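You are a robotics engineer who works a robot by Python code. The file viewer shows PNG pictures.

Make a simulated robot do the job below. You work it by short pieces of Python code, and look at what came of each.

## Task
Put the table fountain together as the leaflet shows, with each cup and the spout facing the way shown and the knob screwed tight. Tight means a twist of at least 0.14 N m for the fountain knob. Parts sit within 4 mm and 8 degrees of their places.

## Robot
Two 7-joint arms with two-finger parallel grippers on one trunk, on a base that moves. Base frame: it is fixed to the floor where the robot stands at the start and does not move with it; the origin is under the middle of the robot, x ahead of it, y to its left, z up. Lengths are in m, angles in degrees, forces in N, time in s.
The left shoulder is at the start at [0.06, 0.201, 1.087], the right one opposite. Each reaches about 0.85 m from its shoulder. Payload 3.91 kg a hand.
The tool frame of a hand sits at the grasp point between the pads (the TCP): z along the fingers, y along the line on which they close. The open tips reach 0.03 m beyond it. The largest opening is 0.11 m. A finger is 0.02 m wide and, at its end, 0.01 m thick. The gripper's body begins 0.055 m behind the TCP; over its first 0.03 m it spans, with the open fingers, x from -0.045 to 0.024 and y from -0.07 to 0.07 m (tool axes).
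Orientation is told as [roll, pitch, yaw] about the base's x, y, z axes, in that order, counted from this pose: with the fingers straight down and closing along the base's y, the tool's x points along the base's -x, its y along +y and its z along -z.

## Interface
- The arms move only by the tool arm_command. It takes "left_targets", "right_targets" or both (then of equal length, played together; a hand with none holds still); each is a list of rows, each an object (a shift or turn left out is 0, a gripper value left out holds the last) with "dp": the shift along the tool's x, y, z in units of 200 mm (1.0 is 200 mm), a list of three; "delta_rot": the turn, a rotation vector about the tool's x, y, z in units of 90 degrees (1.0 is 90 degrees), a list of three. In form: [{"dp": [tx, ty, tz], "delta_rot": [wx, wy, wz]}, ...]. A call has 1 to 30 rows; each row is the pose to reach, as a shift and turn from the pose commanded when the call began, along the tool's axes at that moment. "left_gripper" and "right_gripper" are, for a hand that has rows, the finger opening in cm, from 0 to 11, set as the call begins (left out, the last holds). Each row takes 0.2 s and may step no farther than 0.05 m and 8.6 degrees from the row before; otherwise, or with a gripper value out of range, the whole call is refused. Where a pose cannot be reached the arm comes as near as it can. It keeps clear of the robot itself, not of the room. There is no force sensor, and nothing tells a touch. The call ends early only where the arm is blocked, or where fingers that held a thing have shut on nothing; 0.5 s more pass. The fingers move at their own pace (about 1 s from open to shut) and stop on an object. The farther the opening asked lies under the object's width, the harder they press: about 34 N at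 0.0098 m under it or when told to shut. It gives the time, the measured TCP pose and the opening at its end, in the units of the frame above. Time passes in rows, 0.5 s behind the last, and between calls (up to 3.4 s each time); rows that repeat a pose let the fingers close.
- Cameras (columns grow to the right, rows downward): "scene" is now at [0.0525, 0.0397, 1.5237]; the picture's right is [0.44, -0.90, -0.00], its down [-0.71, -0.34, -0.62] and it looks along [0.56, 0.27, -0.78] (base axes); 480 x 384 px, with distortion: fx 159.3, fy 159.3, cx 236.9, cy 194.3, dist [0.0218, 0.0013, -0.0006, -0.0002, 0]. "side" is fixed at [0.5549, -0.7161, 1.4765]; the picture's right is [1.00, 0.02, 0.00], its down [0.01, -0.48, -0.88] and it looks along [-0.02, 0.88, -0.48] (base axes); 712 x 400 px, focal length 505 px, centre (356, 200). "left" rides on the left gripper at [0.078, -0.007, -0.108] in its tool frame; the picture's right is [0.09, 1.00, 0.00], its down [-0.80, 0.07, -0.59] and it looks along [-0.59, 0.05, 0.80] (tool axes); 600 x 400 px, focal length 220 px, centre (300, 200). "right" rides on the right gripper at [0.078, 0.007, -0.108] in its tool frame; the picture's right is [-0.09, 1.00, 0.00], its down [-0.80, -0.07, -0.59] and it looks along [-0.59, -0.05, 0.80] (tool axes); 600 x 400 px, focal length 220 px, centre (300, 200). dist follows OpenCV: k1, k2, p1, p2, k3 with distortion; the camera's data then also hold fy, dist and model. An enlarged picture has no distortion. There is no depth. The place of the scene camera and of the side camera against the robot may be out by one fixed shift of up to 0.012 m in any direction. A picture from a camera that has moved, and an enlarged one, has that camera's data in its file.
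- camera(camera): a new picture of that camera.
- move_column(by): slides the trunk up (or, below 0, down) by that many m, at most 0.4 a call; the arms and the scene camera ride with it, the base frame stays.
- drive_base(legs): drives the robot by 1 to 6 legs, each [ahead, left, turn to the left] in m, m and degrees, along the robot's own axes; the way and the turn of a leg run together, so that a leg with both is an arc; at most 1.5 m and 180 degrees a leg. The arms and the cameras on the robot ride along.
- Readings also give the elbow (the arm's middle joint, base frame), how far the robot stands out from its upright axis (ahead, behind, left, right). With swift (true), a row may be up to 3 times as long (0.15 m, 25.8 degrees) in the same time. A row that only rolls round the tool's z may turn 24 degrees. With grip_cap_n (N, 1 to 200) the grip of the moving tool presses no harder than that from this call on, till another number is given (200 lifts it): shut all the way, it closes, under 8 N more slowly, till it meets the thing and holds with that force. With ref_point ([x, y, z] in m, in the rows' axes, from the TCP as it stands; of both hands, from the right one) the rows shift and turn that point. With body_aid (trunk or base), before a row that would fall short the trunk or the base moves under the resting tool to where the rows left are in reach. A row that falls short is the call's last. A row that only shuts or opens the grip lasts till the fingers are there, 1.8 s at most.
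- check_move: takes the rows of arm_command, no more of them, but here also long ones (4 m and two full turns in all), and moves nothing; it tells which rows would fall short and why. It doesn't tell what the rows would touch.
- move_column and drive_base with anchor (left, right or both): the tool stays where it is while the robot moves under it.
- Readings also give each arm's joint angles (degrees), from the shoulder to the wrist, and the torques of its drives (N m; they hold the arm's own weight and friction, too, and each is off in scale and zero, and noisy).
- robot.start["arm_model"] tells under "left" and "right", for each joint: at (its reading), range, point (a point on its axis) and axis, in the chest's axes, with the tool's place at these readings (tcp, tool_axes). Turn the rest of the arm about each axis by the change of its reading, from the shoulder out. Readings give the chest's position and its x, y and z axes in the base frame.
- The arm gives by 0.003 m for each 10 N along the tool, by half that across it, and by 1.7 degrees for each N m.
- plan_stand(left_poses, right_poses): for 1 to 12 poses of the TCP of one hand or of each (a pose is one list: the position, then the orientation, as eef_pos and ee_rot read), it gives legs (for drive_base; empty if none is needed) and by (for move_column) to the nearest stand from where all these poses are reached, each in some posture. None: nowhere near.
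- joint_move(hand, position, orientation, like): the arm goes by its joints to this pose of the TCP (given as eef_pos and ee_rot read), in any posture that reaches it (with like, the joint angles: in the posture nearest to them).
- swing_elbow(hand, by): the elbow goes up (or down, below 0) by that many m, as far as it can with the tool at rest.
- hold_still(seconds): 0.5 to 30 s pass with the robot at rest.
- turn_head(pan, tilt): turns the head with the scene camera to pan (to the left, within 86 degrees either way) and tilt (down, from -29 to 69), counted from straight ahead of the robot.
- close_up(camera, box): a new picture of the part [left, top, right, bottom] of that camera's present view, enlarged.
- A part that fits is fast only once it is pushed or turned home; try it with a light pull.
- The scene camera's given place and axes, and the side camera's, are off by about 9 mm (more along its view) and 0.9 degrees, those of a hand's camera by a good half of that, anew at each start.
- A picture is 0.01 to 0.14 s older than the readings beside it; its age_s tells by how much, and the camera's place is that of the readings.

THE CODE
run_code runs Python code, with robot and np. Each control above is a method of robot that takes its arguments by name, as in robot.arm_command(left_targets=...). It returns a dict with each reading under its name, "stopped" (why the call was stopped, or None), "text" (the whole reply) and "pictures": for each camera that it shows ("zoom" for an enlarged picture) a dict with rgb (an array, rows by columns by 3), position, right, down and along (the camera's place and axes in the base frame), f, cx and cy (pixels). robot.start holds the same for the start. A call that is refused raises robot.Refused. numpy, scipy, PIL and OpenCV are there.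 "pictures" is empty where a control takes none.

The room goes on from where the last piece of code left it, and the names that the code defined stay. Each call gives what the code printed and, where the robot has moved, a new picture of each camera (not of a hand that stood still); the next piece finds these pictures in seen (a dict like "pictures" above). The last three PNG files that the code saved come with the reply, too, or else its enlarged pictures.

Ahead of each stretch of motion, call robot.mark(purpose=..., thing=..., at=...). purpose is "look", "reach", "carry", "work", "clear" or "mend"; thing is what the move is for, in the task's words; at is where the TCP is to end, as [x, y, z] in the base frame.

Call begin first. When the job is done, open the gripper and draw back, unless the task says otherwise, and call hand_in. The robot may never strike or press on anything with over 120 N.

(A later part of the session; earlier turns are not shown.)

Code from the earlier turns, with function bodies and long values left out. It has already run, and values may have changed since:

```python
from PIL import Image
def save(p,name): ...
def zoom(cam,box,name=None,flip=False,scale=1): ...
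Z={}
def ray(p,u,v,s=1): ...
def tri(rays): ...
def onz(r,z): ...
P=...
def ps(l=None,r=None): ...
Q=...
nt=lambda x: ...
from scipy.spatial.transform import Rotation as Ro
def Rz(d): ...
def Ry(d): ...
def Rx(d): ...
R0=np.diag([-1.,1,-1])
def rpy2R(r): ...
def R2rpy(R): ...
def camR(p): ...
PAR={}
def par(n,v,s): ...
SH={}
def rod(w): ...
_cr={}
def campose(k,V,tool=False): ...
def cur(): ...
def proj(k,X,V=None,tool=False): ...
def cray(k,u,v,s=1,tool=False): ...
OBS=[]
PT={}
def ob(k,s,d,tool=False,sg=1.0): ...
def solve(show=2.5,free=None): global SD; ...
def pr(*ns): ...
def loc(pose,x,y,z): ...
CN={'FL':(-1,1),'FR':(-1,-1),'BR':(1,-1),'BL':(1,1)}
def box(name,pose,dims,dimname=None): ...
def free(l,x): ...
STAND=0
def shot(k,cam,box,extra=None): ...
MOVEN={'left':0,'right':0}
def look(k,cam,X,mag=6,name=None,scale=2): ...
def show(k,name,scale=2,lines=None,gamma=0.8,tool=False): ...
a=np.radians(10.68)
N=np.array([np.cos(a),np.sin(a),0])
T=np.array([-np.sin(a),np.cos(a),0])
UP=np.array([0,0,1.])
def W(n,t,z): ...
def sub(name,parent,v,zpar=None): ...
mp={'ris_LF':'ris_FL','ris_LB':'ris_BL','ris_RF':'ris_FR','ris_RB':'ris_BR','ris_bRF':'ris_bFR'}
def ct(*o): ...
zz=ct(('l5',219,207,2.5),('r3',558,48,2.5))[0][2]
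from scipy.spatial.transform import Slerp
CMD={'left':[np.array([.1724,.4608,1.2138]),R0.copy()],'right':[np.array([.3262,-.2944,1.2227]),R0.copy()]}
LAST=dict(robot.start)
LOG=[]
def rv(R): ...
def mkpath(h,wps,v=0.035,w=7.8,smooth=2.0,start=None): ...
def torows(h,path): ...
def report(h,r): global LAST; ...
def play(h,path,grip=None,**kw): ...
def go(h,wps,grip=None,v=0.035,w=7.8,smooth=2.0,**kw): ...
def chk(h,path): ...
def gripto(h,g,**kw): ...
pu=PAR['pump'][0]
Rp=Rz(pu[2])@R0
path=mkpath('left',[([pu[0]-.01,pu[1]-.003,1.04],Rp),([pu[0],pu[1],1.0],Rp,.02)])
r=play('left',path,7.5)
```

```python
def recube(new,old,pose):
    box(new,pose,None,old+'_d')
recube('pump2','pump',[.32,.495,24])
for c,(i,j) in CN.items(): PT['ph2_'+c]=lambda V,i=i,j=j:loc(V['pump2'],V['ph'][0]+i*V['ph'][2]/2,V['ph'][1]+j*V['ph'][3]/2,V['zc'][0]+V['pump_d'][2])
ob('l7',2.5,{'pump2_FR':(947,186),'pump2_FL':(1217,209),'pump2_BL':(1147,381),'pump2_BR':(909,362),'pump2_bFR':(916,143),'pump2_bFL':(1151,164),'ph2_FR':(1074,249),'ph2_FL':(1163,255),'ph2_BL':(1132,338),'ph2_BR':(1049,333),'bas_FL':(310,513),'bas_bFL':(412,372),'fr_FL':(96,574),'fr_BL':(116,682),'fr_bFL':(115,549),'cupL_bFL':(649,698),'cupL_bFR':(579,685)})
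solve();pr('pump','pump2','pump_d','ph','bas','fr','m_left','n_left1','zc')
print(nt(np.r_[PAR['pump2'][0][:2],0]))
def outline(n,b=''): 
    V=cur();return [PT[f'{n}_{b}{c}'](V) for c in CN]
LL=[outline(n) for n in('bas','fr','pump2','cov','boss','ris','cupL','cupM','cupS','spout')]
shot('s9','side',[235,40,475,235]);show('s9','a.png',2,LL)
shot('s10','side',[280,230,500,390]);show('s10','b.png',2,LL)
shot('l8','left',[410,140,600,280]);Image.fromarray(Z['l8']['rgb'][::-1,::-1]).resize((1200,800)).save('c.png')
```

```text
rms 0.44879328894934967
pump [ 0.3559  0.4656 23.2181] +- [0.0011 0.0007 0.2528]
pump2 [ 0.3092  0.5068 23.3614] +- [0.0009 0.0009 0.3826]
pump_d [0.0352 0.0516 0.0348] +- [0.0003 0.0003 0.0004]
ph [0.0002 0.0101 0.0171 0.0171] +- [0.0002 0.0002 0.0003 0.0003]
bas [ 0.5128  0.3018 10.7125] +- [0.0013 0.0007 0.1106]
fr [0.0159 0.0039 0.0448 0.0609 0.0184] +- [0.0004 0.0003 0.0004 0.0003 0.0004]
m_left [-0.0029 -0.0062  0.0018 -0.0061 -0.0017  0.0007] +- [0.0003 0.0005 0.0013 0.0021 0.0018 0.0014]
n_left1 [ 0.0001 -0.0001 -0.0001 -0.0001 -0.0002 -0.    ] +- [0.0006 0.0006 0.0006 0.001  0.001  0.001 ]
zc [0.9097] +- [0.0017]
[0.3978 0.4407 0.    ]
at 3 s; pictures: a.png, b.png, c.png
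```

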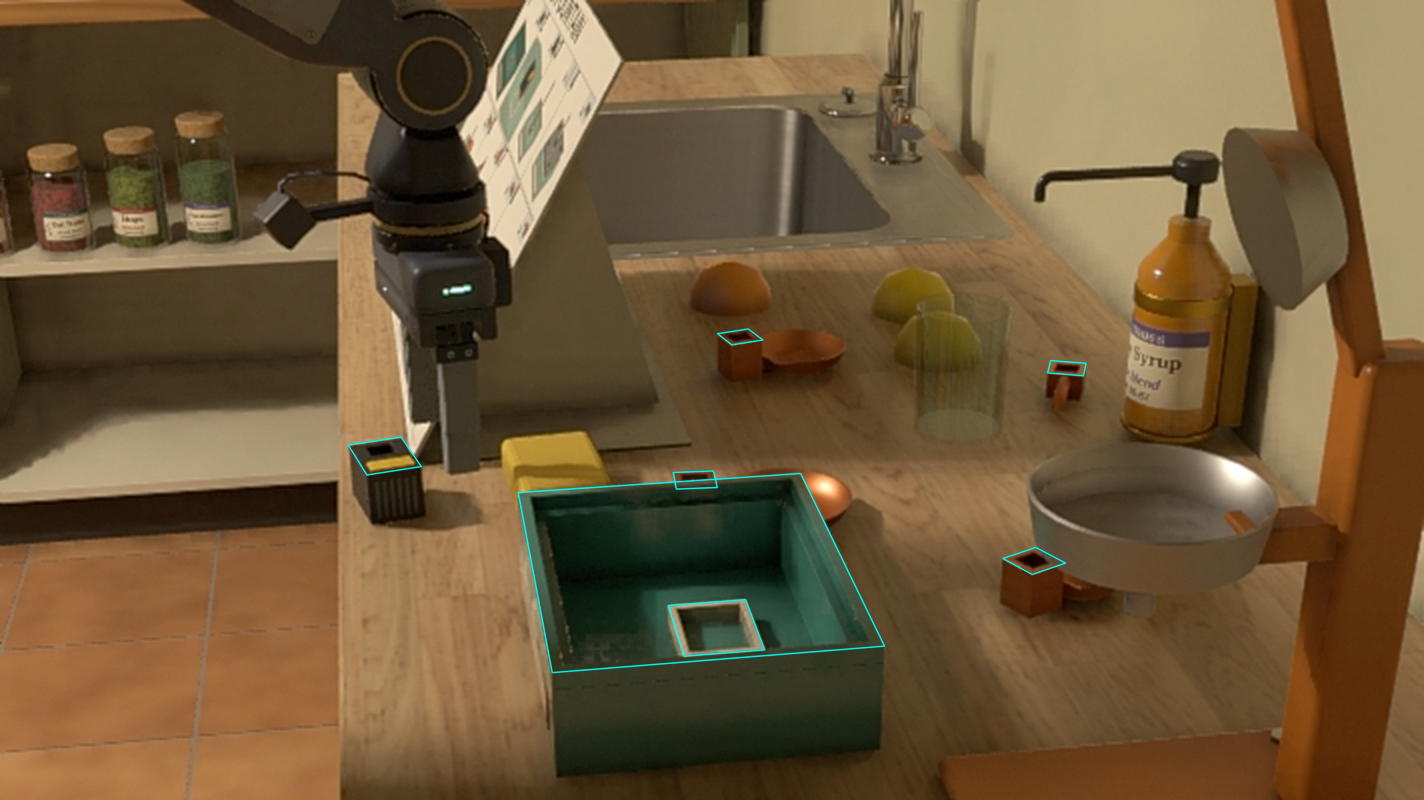

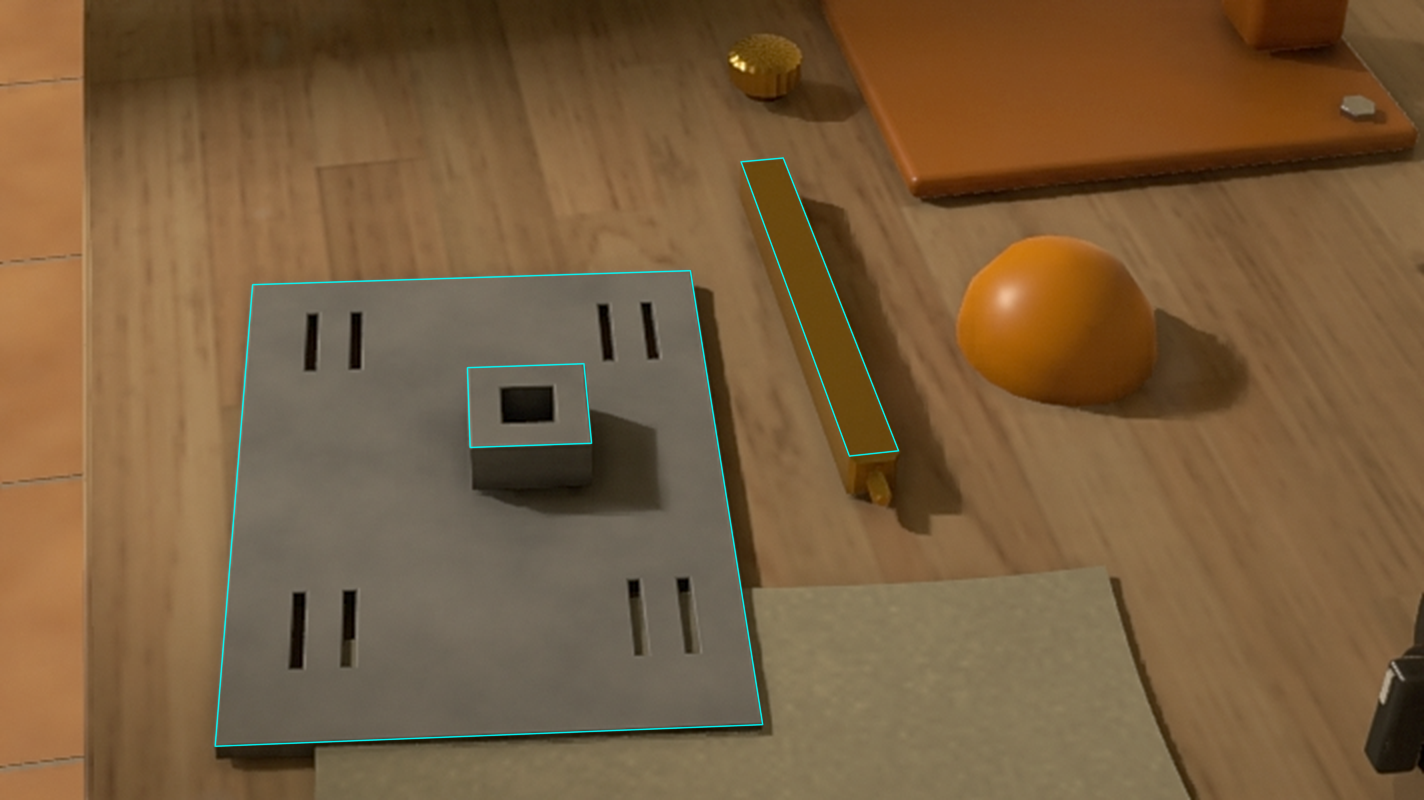

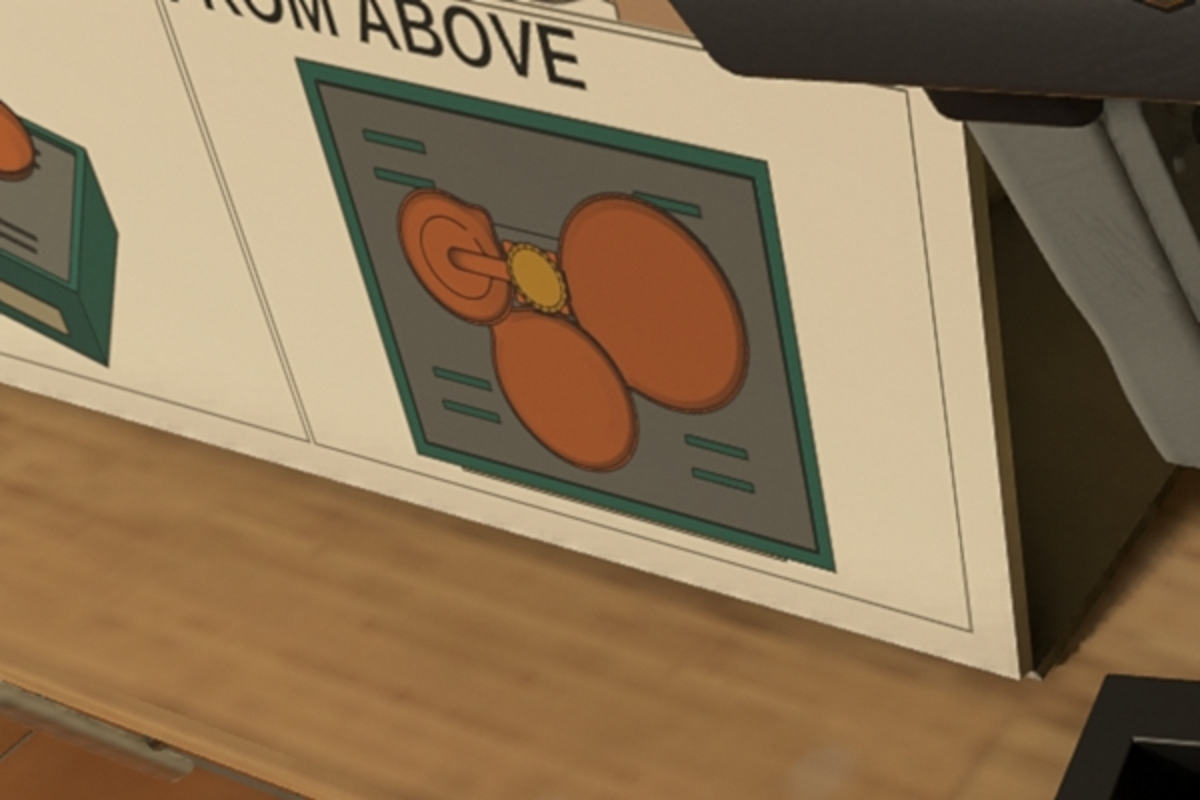

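```python
pu=PAR['pump2'][0];Rp=Rz(pu[2])@R0
robot.mark(purpose='reach',thing='pump',at=[pu[0],pu[1],0.957])
r=go('left',[([pu[0],pu[1],0.995],Rp,.022),([pu[0],pu[1],0.957],Rp,.012)],7.0)
look('l9','left',[pu[0],pu[1],.935],3,'a.png')
show('l9','a.png',2,[outline('pump2')])
```

```text
left t 5.3 stop None pos [0.3076, 0.5055, 0.9564] err mm [-1.6 -1.3 -0.6] rot err [ 0.14  0.17 -0.26] gap 0.07
   q [51.3, 14.8, 5.9, 104.3, -21.0, 48.2, -10.3] tq [-2.37, -12.79, 2.23, -4.51, -0.07, 0.01, 0.1] elbow nt [0.181 0.347 1.37 ] chest z 1.0864
at 5 s; pictures: scene, left, side, a.png
```

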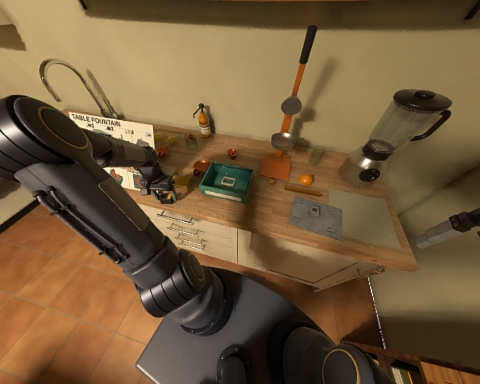

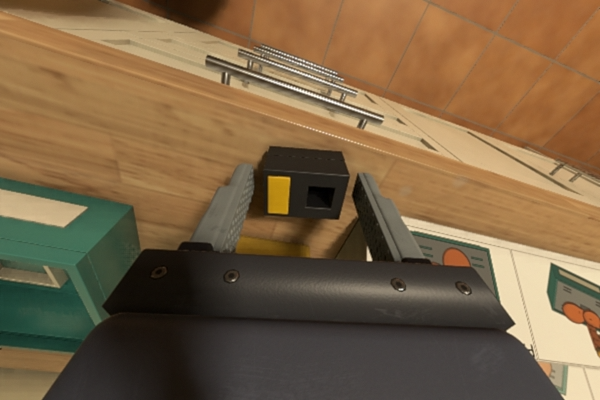

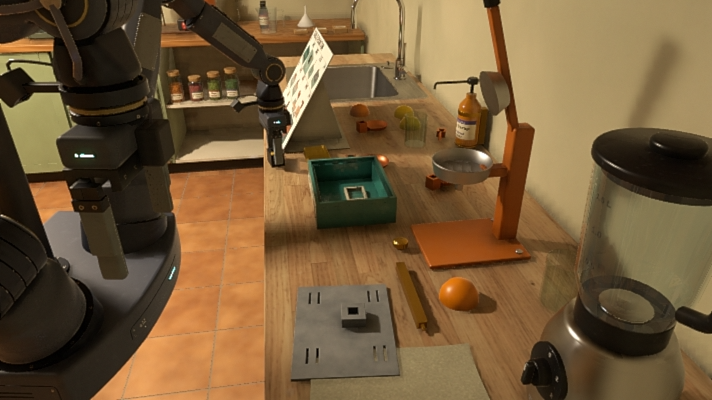

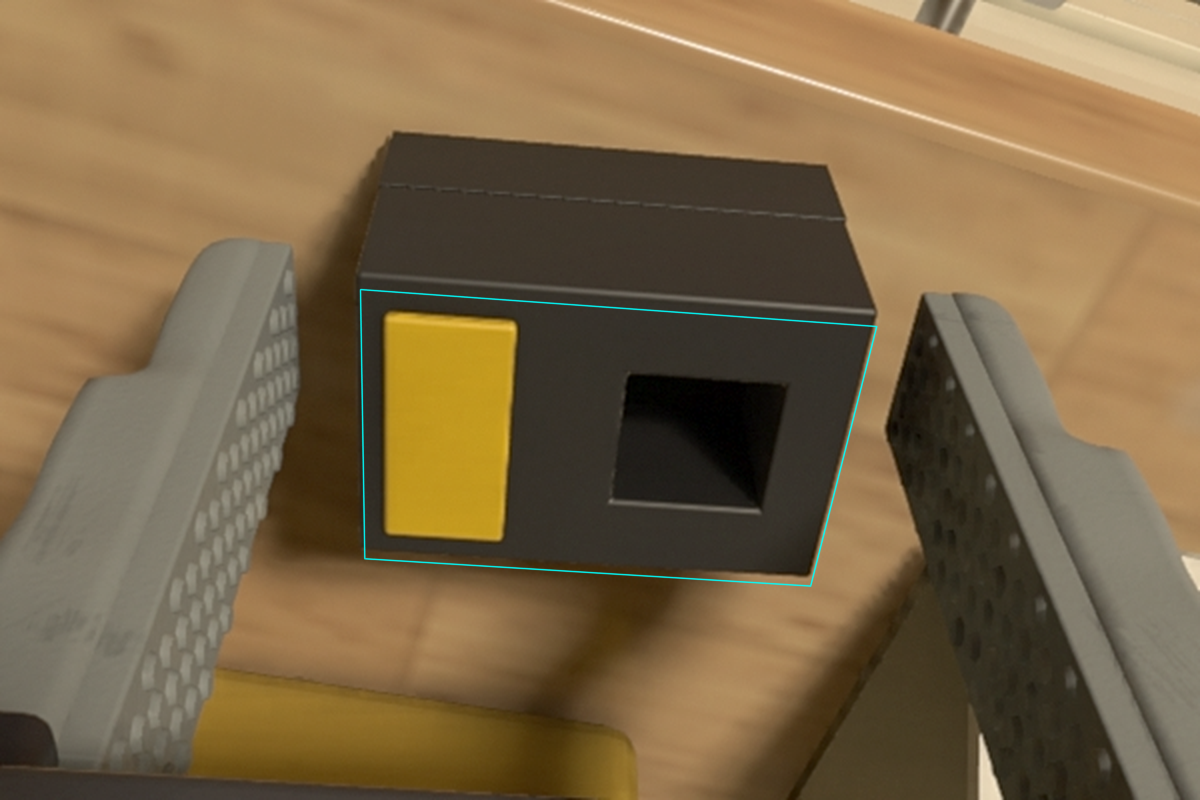

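```python
ob('l9',2,{'pump2_FR':(357,273),'pump2_FL':(877,312),'pump2_BL':(809,576),'pump2_BR':(365,551),'pump2_bFR':(394,131),'pump2_bFL':(827,165),'ph2_FR':(626,373),'ph2_FL':(791,383),'ph2_BL':(764,511),'ph2_BR':(609,502)},sg=1.3)
ob('l6',2,{'pump2_FR':(950,61),'pump2_BR':(879,393)},sg=1.3)
r=gripto('left',0)
fc=np.mean(outline('fr'),0);Rb=Rz(PAR['bas'][0][2])@R0
if 0.045<r['left_finger_gap']<0.055:
    robot.mark(purpose='carry',thing='pump',at=[fc[0],fc[1],0.965])
    p=CMD['left'][0]
    r=go('left',[(p+[0,-.004,.03],Rp,.018),(W(.43,.385,1.04),Rz(20)@R0),([fc[0]-.02,fc[1]+.02,1.045],Rb),([fc[0],fc[1],1.02],Rb,.025),([fc[0],fc[1],.981],Rb,.015)])
    look('l10','left',[fc[0],fc[1],.935],3,'a.png')
    look('s11','side',[fc[0],fc[1],.945],6,'b.png')
    look('h6','scene',[fc[0],fc[1],.945],6,'c.png',2.5)
```

```text
left t 6.6 stop None pos [0.3092, 0.5079, 0.9567] err mm [-0.   1.1 -0.3] rot err [ 0.1   0.26 -0.26] gap 0.0511
   q [51.2, 14.9, 5.9, 104.1, -21.1, 48.4, -10.2] tq [-2.22, -11.92, 2.23, -4.18, 0.04, 0.22, 0.06] elbow nt [0.182 0.35  1.368] chest z 1.0864
left t 10.1 stop None pos [0.5266, 0.3079, 0.9806] err mm [-1.1 -0.7 -0.4] rot err [-0.1  -0.02 -0.01] gap 0.0511
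   q [20.0, 36.1, 18.3, 82.9, -34.2, 64.7, 21.1] tq [-5.23, -16.0, 3.77, -5.1, -0.05, -0.04, 0.06] elbow nt [0.31  0.31  1.322] chest z 1.0867
at 10 s; pictures: scene, left, side, a.png, b.png, c.png
```

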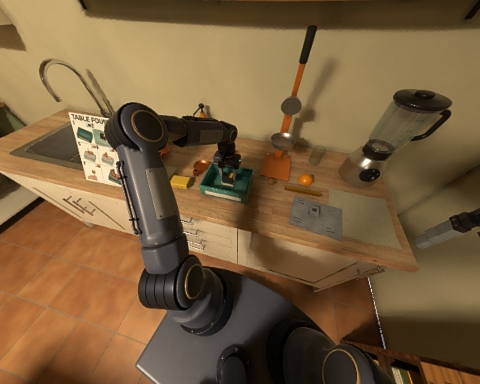

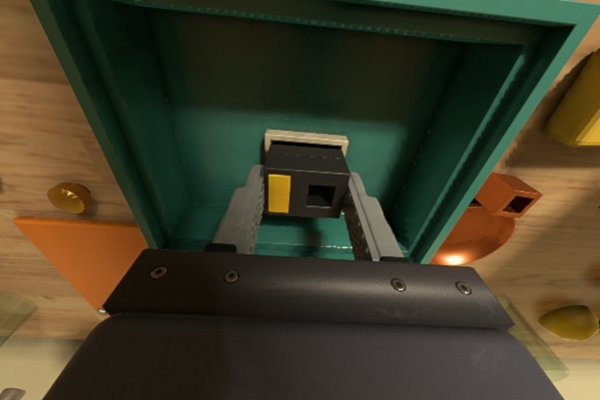

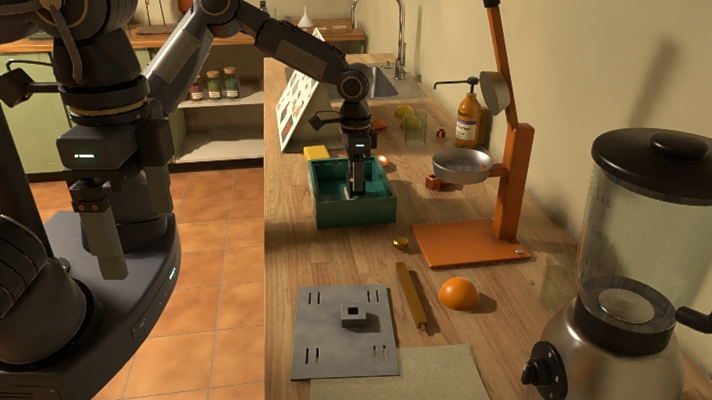

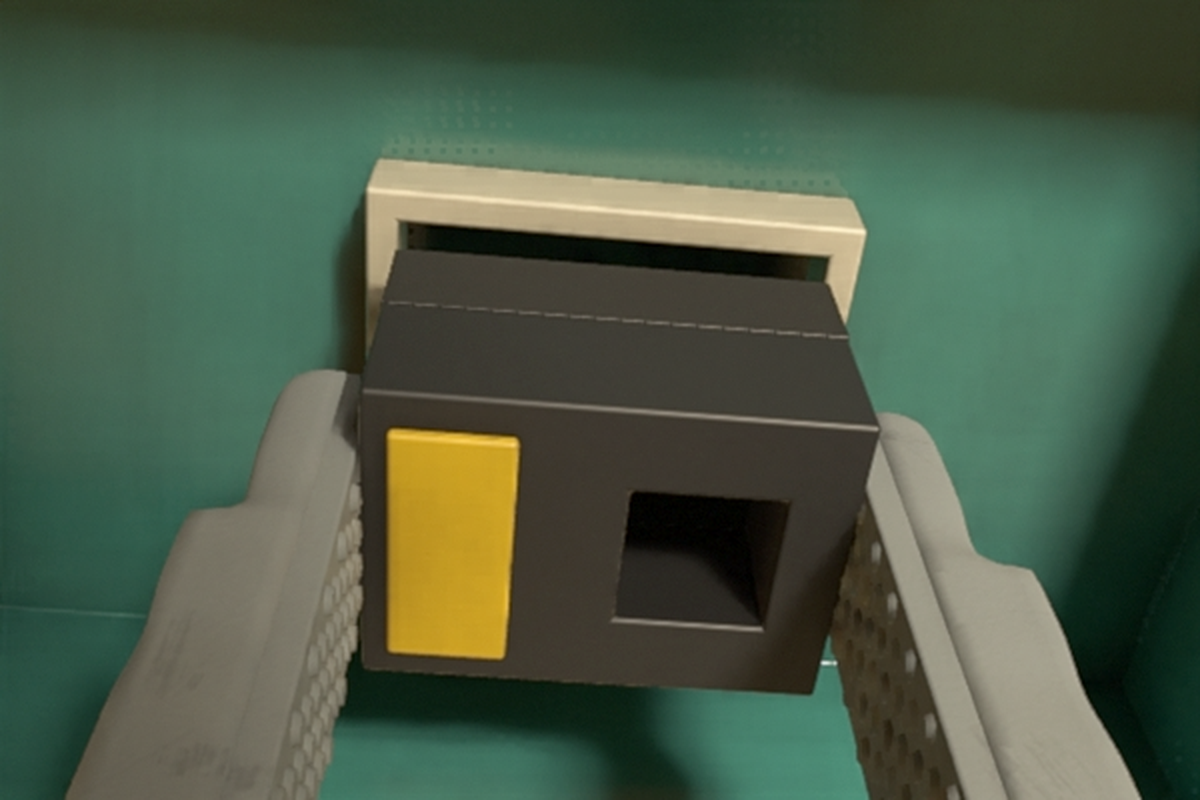

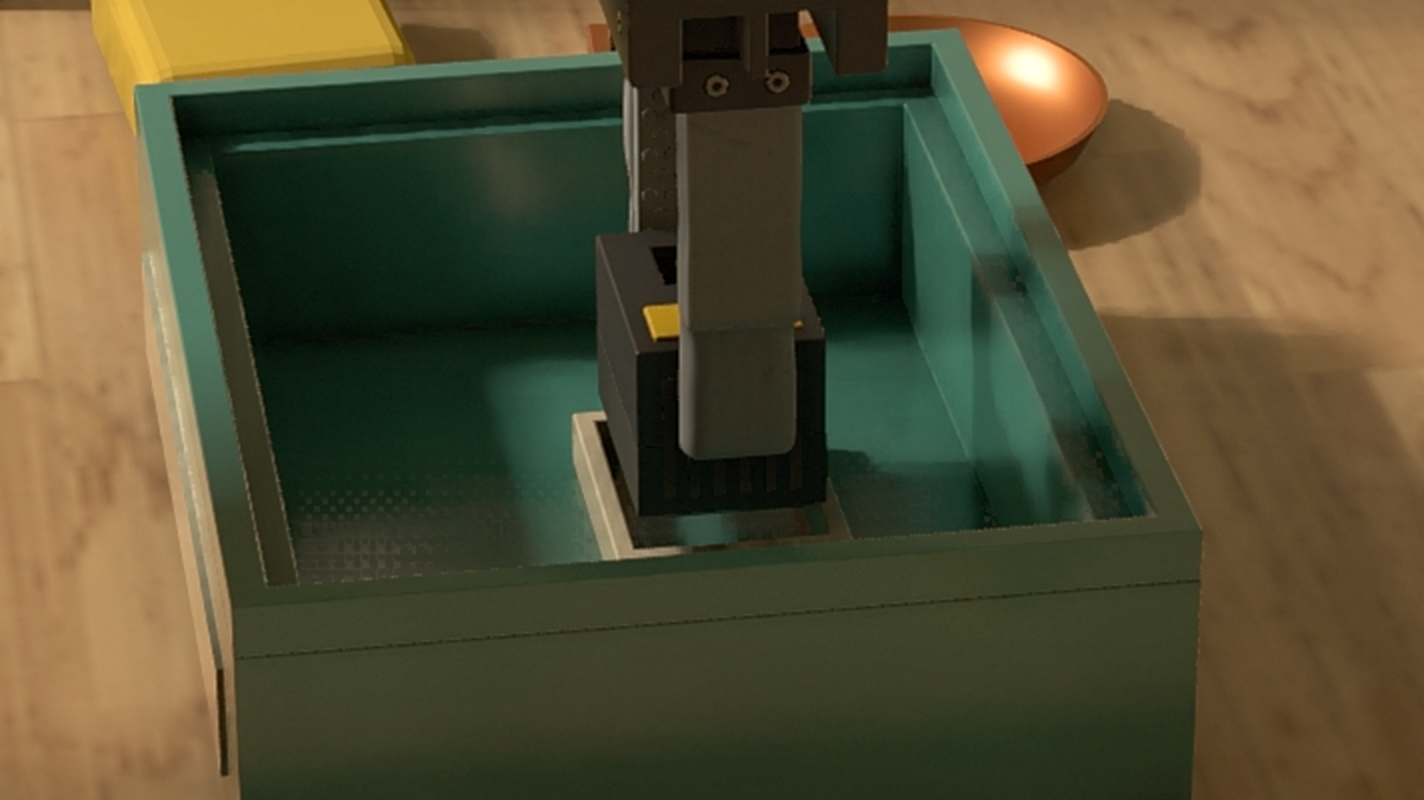

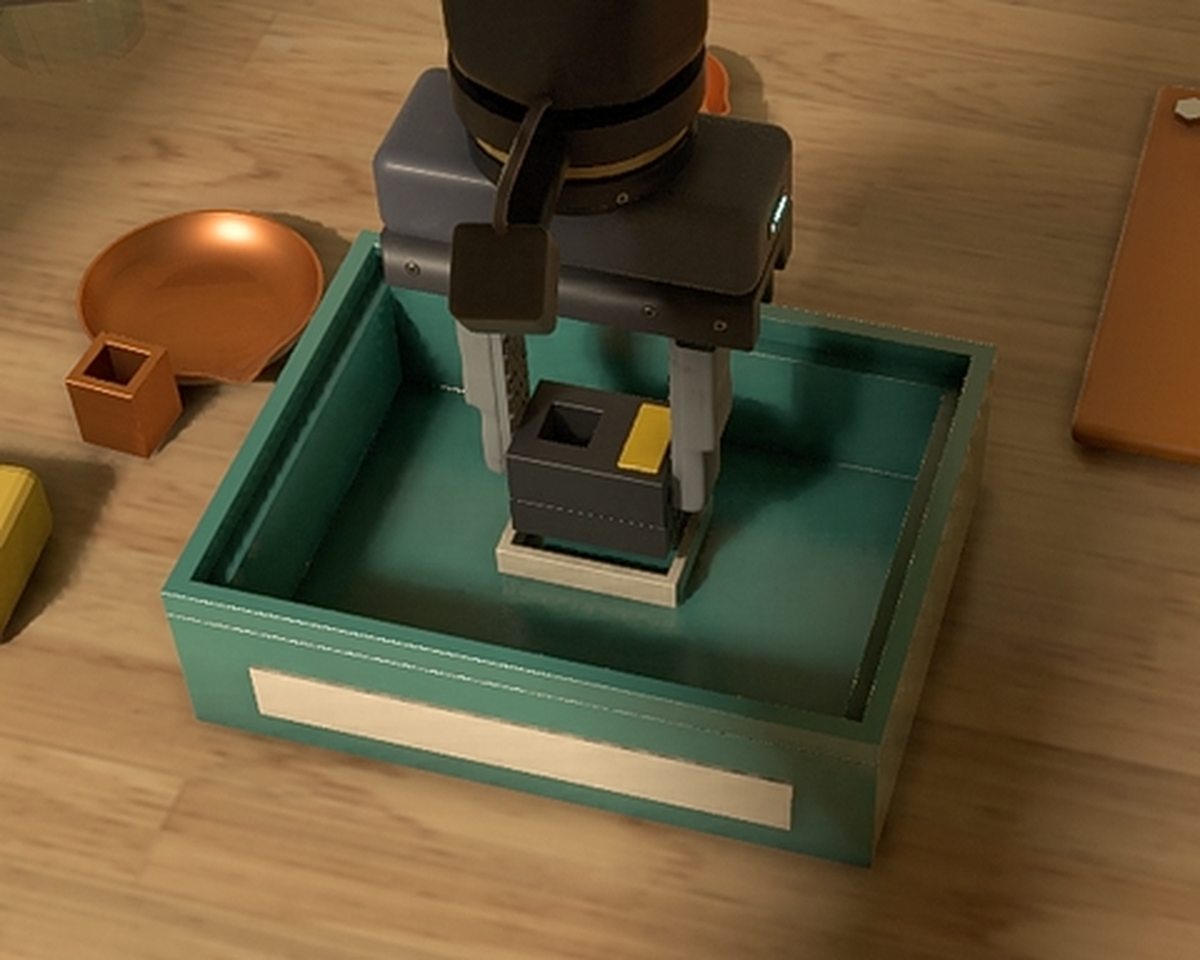

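```python
def shot(k,cam,box):
    Z[k]=zoom(cam,box);_cr.pop(k,None)
    ps_=['m_'+cam]
    if cam!='side':
        n='n_%s%d'%(cam,MOVEN[cam] if cam!='scene' else MOVEN['left']+MOVEN['right'])
        if n not in PAR: par(n,np.zeros(6),[.0008]*3+[.001]*3)
        ps_.append(n)
    if cam=='scene' and STAND>0:
        n='st_scene%d'%STAND
        if n not in PAR: par(n,np.zeros(6),[.004]*3+[.003]*3)
        ps_.append(n)
    SH[k]=(cam,ps_);return Z[k]
par('n_scene4',np.zeros(6),[.0008]*3+[.001]*3);SH['h6'][1].append('n_scene4')
def held(name,dn,p,yaw,tilt=0.02):
    # p: centre of the bottom face
    par(name,np.r_[p,yaw,0,0],[.02,.02,.02,10,tilt,tilt])
    def pt(V,x,y,z):
        v=V[name];return v[:3]+rod([v[4],v[5],0])@rod([0,0,np.radians(v[3])])@np.array([x,y,z])
    for c,(i,j) in CN.items():
        PT[f'{name}_{c}']=lambda V,i=i,j=j:pt(V,i*V[dn][0]/2,j*V[dn][1]/2,V[dn][2])
        PT[f'{name}_b{c}']=lambda V,i=i,j=j:pt(V,i*V[dn][0]/2,j*V[dn][1]/2,0)
    return pt
held('hp','pump_d',[fc[0],fc[1],.934],10.7)
ob('l10',2,{'hp_FR':(360,390),'hp_FL':(880,429),'hp_BL':(812,695),'hp_BR':(367,669),'hp_bFR':(397,249),'hp_bFL':(829,283),'fr_FR':(366,189),'fr_FL':(867,231),'fi_FR':(397,218),'fi_FL':(832,256),'fr_bFR':(379,158),'fr_bFL':(851,199)},sg=1.3)
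ob('s11',2,{'hp_FL':(596,236),'hp_FR':(636,351),'hp_BR':(826,339),'hp_bFR':(638,516),'hp_bBR':(826,502),'fr_FL':(573,414),'fi_FL':(594,421),'fi_FR':(635,549),'bas_FL':(135,86),'bas_FR':(231,608),'bas_BR':(1202,528),'bas_BL':(958,29)})
ob('h6',2.5,{'hp_FL':(506,456),'hp_FR':(663,483),'hp_bFL':(513,531),'hp_bFR':(665,557),'hp_BL':(540,379),'fr_FL':(496,553),'fr_FR':(676,584),'fr_bFR':(675,606),'fr_bFL':(499,574),'bas_FL':(162,593),'bas_FR':(881,740),'bas_BR':(997,345),'bas_bFR':(872,867),'bas_bFL':(196,720)})
import time;t0=time.time();solve();print(time.time()-t0)
pr('hp','bas','fr','fi','pump_d','m_left')
fc=np.mean(outline('fr'),0);print(fc,'offset nt',nt(PAR['hp'][0][:3]-fc))
```

```text
rms 0.47641354396545477
1.4117181301116943
hp [ 0.5274  0.3083  0.9345 10.905  -0.0069 -0.0001] +- [0.001  0.0006 0.0014 0.28   0.006  0.0056]
bas [ 0.5125  0.3016 10.7473] +- [0.0009 0.0005 0.0903]
fr [0.0158 0.004  0.0446 0.0608 0.0182] +- [0.0003 0.0003 0.0003 0.0002 0.0003]
fi [0.0372 0.0534 0.0076] +- [0.0004 0.0003 0.0005]
pump_d [0.0355 0.0515 0.0346] +- [0.0002 0.0002 0.0002]
m_left [-0.0029 -0.0062  0.0018 -0.0062 -0.0017  0.0003] +- [0.0003 0.0004 0.0013 0.0018 0.0016 0.0012]
[0.5273 0.3085 0.9281] offset nt [-0.     -0.0002  0.0064]
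at 10 s; pictures: none, as the robot has not moved
```

```python
AM=robot.start['arm_model']
def fk(h,q,chest=None):
    m=AM[h];R=np.eye(3);p=np.zeros(3);pts=[];axs=[]
    for i in range(7):
        a=np.array(m['axis'][i]);a/=np.linalg.norm(a);c=np.array(m['point'][i])
        pts.append(R@c+p);axs.append(R@a)
        Ri=rod(a*np.radians(q[i]-m['at'][i]));p=p+R@(c-Ri@c);R=R@Ri
    tcp=R@np.array(m['tcp'])+p;Rt=R@np.array(m['tool_axes']).T
    cp,cR=chest if chest is not None else (np.array(LAST['chest position']),np.array(LAST['chest axes']).T)
    return cR@tcp+cp,cR@Rt,np.array(pts)@cR.T+cp,np.array(axs)@cR.T
def jac(h,q,chest=None):
    tcp,Rt,pts,axs=fk(h,q,chest);return np.vstack([np.cross(axs,tcp-pts).T,axs.T])
def force(h,r0,r1):
    J=jac(h,r1[h+'_joint angles']);dt=np.array(r1[h+'_joint torques'])-np.array(r0[h+'_joint torques']);w=1/np.array([.5,.6,.4,.4,.12,.12,.1])
    F=np.linalg.lstsq((J[:3].T)*w[:,None],dt*w,rcond=None)[0];print('   force by hand (n,t,z)',nt(F).round(1));return F
r0=LAST;p=CMD['left'][0]+T*0.0002
robot.mark(purpose='work',thing='pump',at=[p[0],p[1],0.959])
r=go('left',[([p[0],p[1],.959],None)],v=.005,smooth=1.5);force('left',r0,r)
look('l11','left',[fc[0],fc[1],.935],3,'a.png')
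look('s12','side',[fc[0],fc[1],.945],6)
seat=[loc([fc[0],fc[1],10.75],i*.01775,j*.02575,.9175+.0346) for i,j in CN.values()]
show('s12','b.png',2,[seat,outline('bas')])
```

```text
left t 11.5 stop None pos [0.5275, 0.3079, 0.964] err mm [-0.1 -0.9  5. ] rot err [0.18 0.14 0.19] gap 0.0511
   q [20.0, 37.7, 17.4, 83.4, -35.0, 62.7, 21.6] tq [-3.58, -9.1, 2.54, -2.62, 0.33, -0.82, 0.03] elbow nt [0.316 0.307 1.314] chest z 1.0873
   force by hand (n,t,z) [  3.   -2.6 -15.3]
at 12 s; pictures: scene, left, side, a.png, b.png
```

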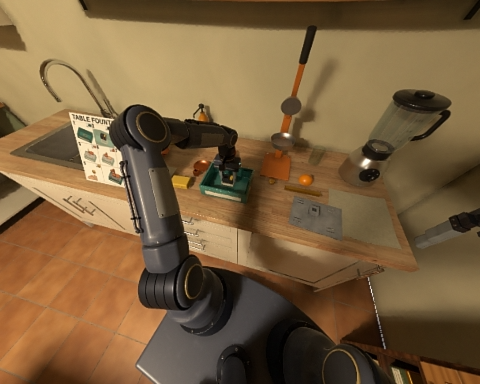

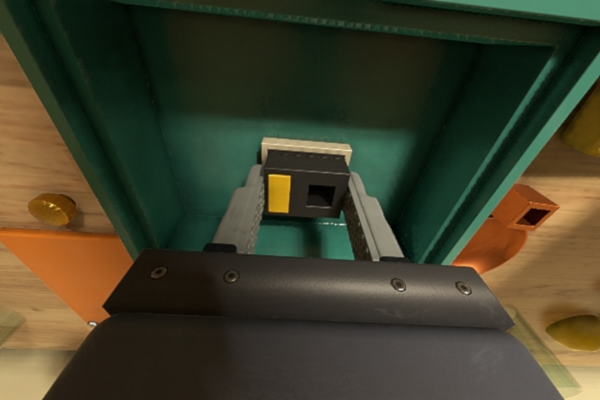

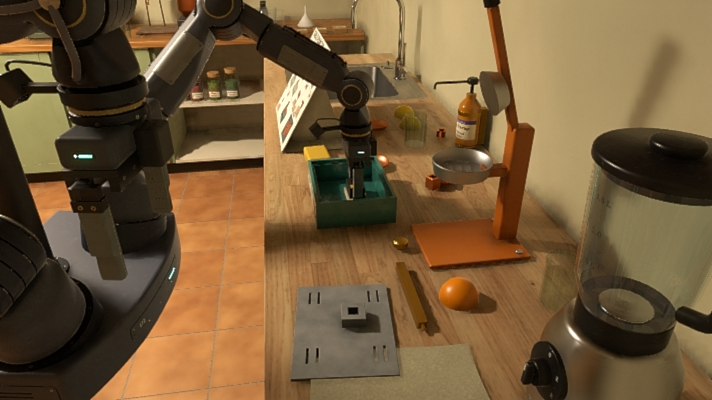

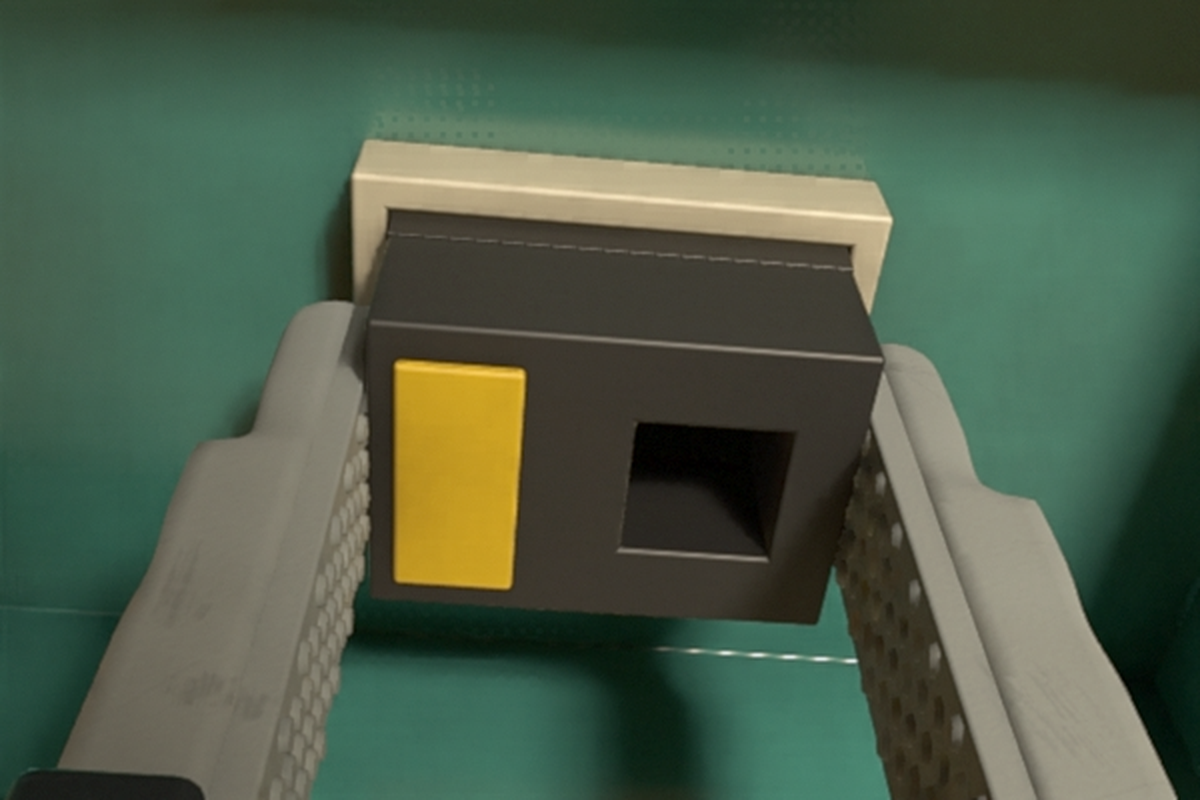

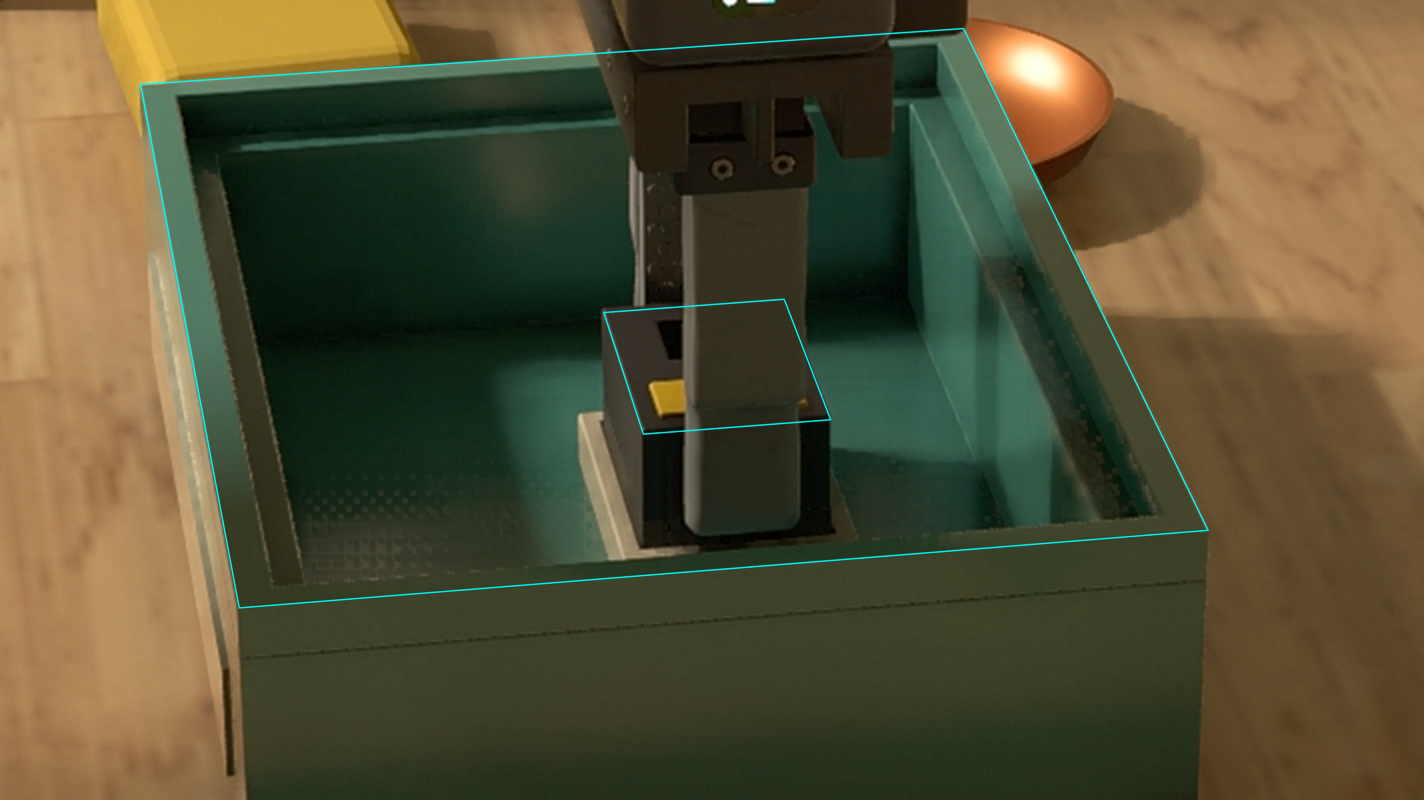

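```python
def crop(k,X,r=60,sc=4,gamma=.7):
    u,v=proj(k,np.array(X));u=int(round(u));v=int(round(v));im=(255*(Z[k]['rgb']/255.)**gamma).astype(np.uint8)
    return np.array(Image.fromarray(im).crop((u-r,v-r,u+r,v+r)).resize((2*r*sc,2*r*sc),Image.LANCZOS))
r=go('left',[([p[0],p[1],.9555],None)],v=.003,smooth=1);force('left',r0,r)
look('s13','side',[fc[0],fc[1],.945],6);look('l12','left',[fc[0],fc[1],.935],3)
r=go('left',[([p[0],p[1],.9668],None)],v=.005,smooth=1);force('left',r0,r)
look('s14','side',[fc[0],fc[1],.945],6);look('l13','left',[fc[0],fc[1],.935],3,'b.png')
Image.fromarray(np.hstack([crop(k,[fc[0]-.015,fc[1],.94],75,3) for k in('s12','s13','s14')])).save('a.png')
show('s14','c.png',2,[seat,outline('bas')])
```

```text
left t 12.4 stop None pos [0.5275, 0.3079, 0.964] err mm [-0.1 -0.9  8.5] rot err [0.2  0.04 0.19] gap 0.0511
   q [20.1, 37.8, 17.4, 83.3, -35.0, 62.7, 21.5] tq [-2.25, -5.47, 1.02, -0.92, -0.02, -1.06, 0.05] elbow nt [0.316 0.307 1.314] chest z 1.0868
   force by hand (n,t,z) [  4.5  -1.8 -24.2]
left t 13.6 stop None pos [0.5264, 0.3079, 0.9648] err mm [-1.2 -0.9 -2. ] rot err [-0.1  -0.02 -0.01] gap 0.0511
   q [20.1, 37.3, 17.4, 83.6, -34.6, 62.7, 21.4] tq [-4.87, -16.7, 4.21, -4.93, 0.09, -0.05, 0.05] elbow nt [0.316 0.306 1.315] chest z 1.0859
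   force by hand (n,t,z) [-0.3 -0.4  0.8]
at 14 s; pictures: scene, side, b.png, a.png, c.png
```

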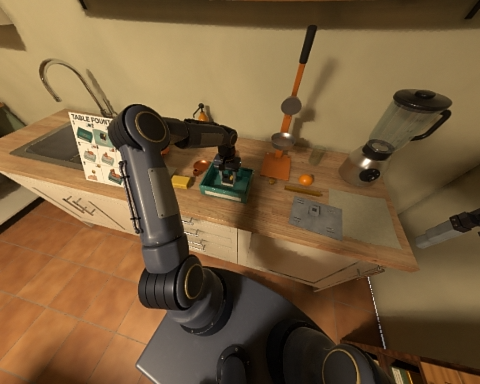

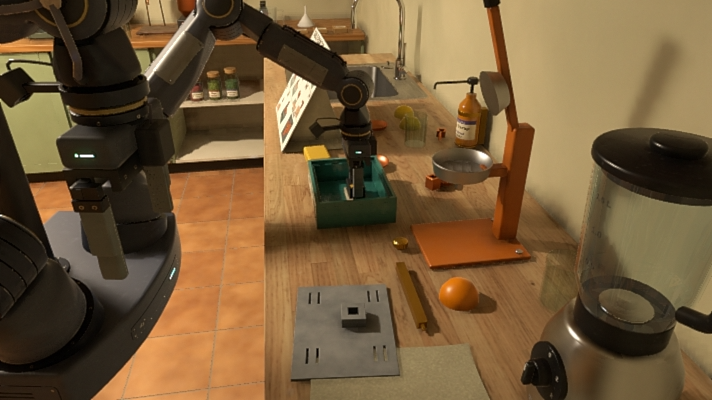

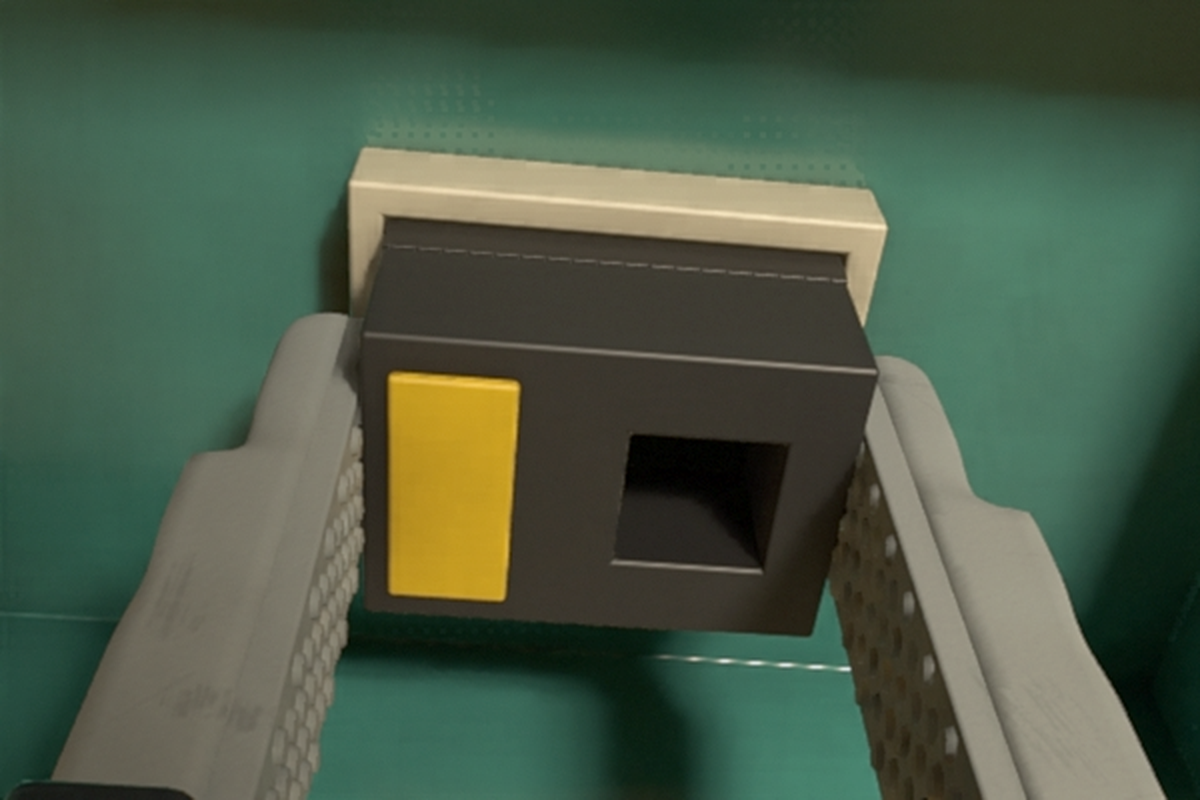

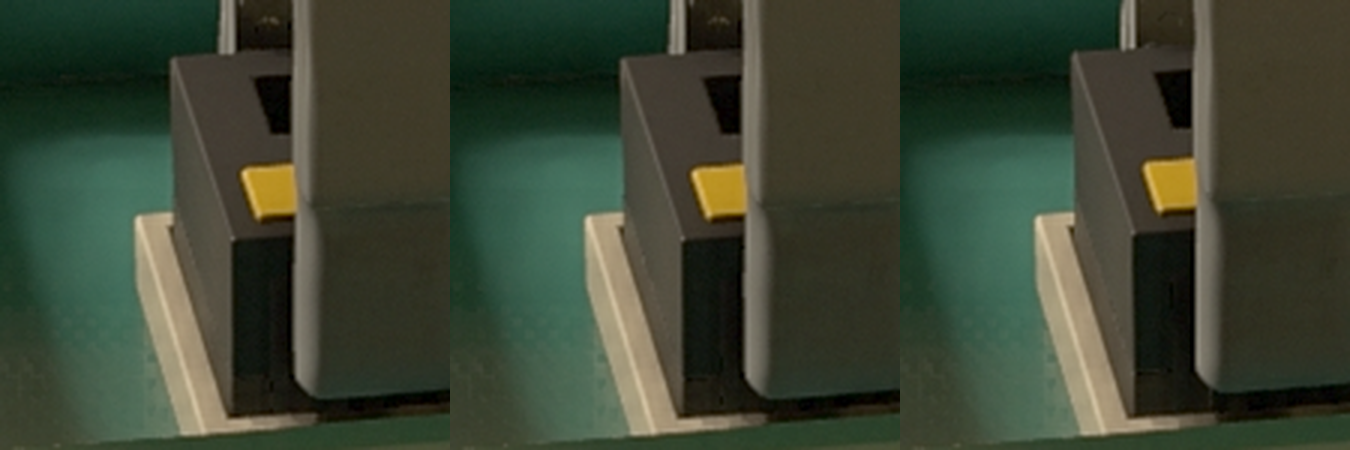

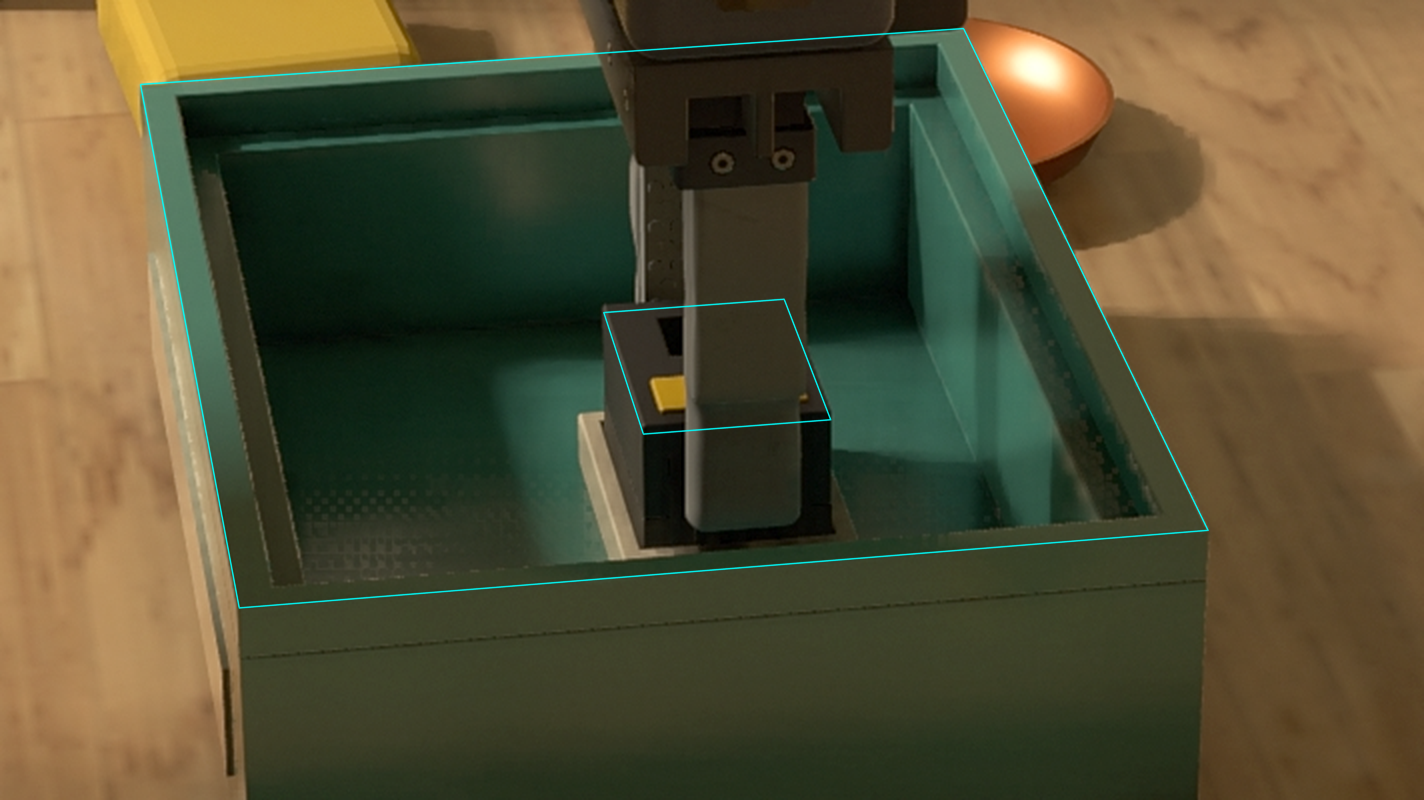

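```python
r=go('left',[([p[0],p[1],.9695],None)],v=.005,smooth=0.01);force('left',r0,r)
look('s15','side',[fc[0],fc[1],.945],6);look('l14','left',[fc[0],fc[1],.935],3,'b.png')
Image.fromarray(np.hstack([crop(k,[fc[0]-.015,fc[1],.94],75,3) for k in('s13','s14','s15')])).save('a.png')
held('hp2','pump_d',[fc[0],fc[1],.918],10.7)
ob('l11',2,{'hp2_FR':(367,322),'hp2_FL':(885,359),'hp2_BL':(818,625),'hp2_BR':(373,599),'fr_FR':(351,175),'fr_FL':(893,219),'fi_FR':(386,206),'fi_FL':(854,245),'fr_bFR':(366,139),'fr_bFL':(875,182)},sg=1.3)
ob('s12',2,{'hp2_FL':(601,308),'hp2_FR':(642,429),'hp2_BR':(830,416)})
solve();pr('hp','hp2','zc','fi','fr','pump_d')
```

```text
left t 14.0 stop None pos [0.5255, 0.308, 0.9696] err mm [-2.1 -0.8  0.1] rot err [-0.1  -0.02 -0.01] gap 0.0511
   q [20.0, 37.0, 17.5, 83.6, -34.5, 63.0, 21.3] tq [-5.16, -16.17, 3.88, -5.37, -0.01, 0.17, 0.07] elbow nt [0.314 0.308 1.316] chest z 1.086
   force by hand (n,t,z) [-0.9  0.2  1.2]
rms 0.4699095633456795
hp [ 0.5271  0.3084  0.9347 10.9261 -0.0067  0.0002] +- [0.0009 0.0005 0.0014 0.2772 0.006  0.0056]
hp2 [ 0.5267  0.3088  0.9187 11.1045  0.      0.0027] +- [0.001  0.0006 0.0014 0.3112 0.0082 0.0092]
zc [0.9101] +- [0.0014]
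fi [0.0373 0.0534 0.0076] +- [0.0004 0.0003 0.0004]
fr [0.0158 0.004  0.0445 0.0608 0.0181] +- [0.0002 0.0003 0.0003 0.0002 0.0003]
pump_d [0.0355 0.0515 0.0345] +- [0.0002 0.0002 0.0002]
at 14 s; pictures: scene, left, side, b.png, a.png
```

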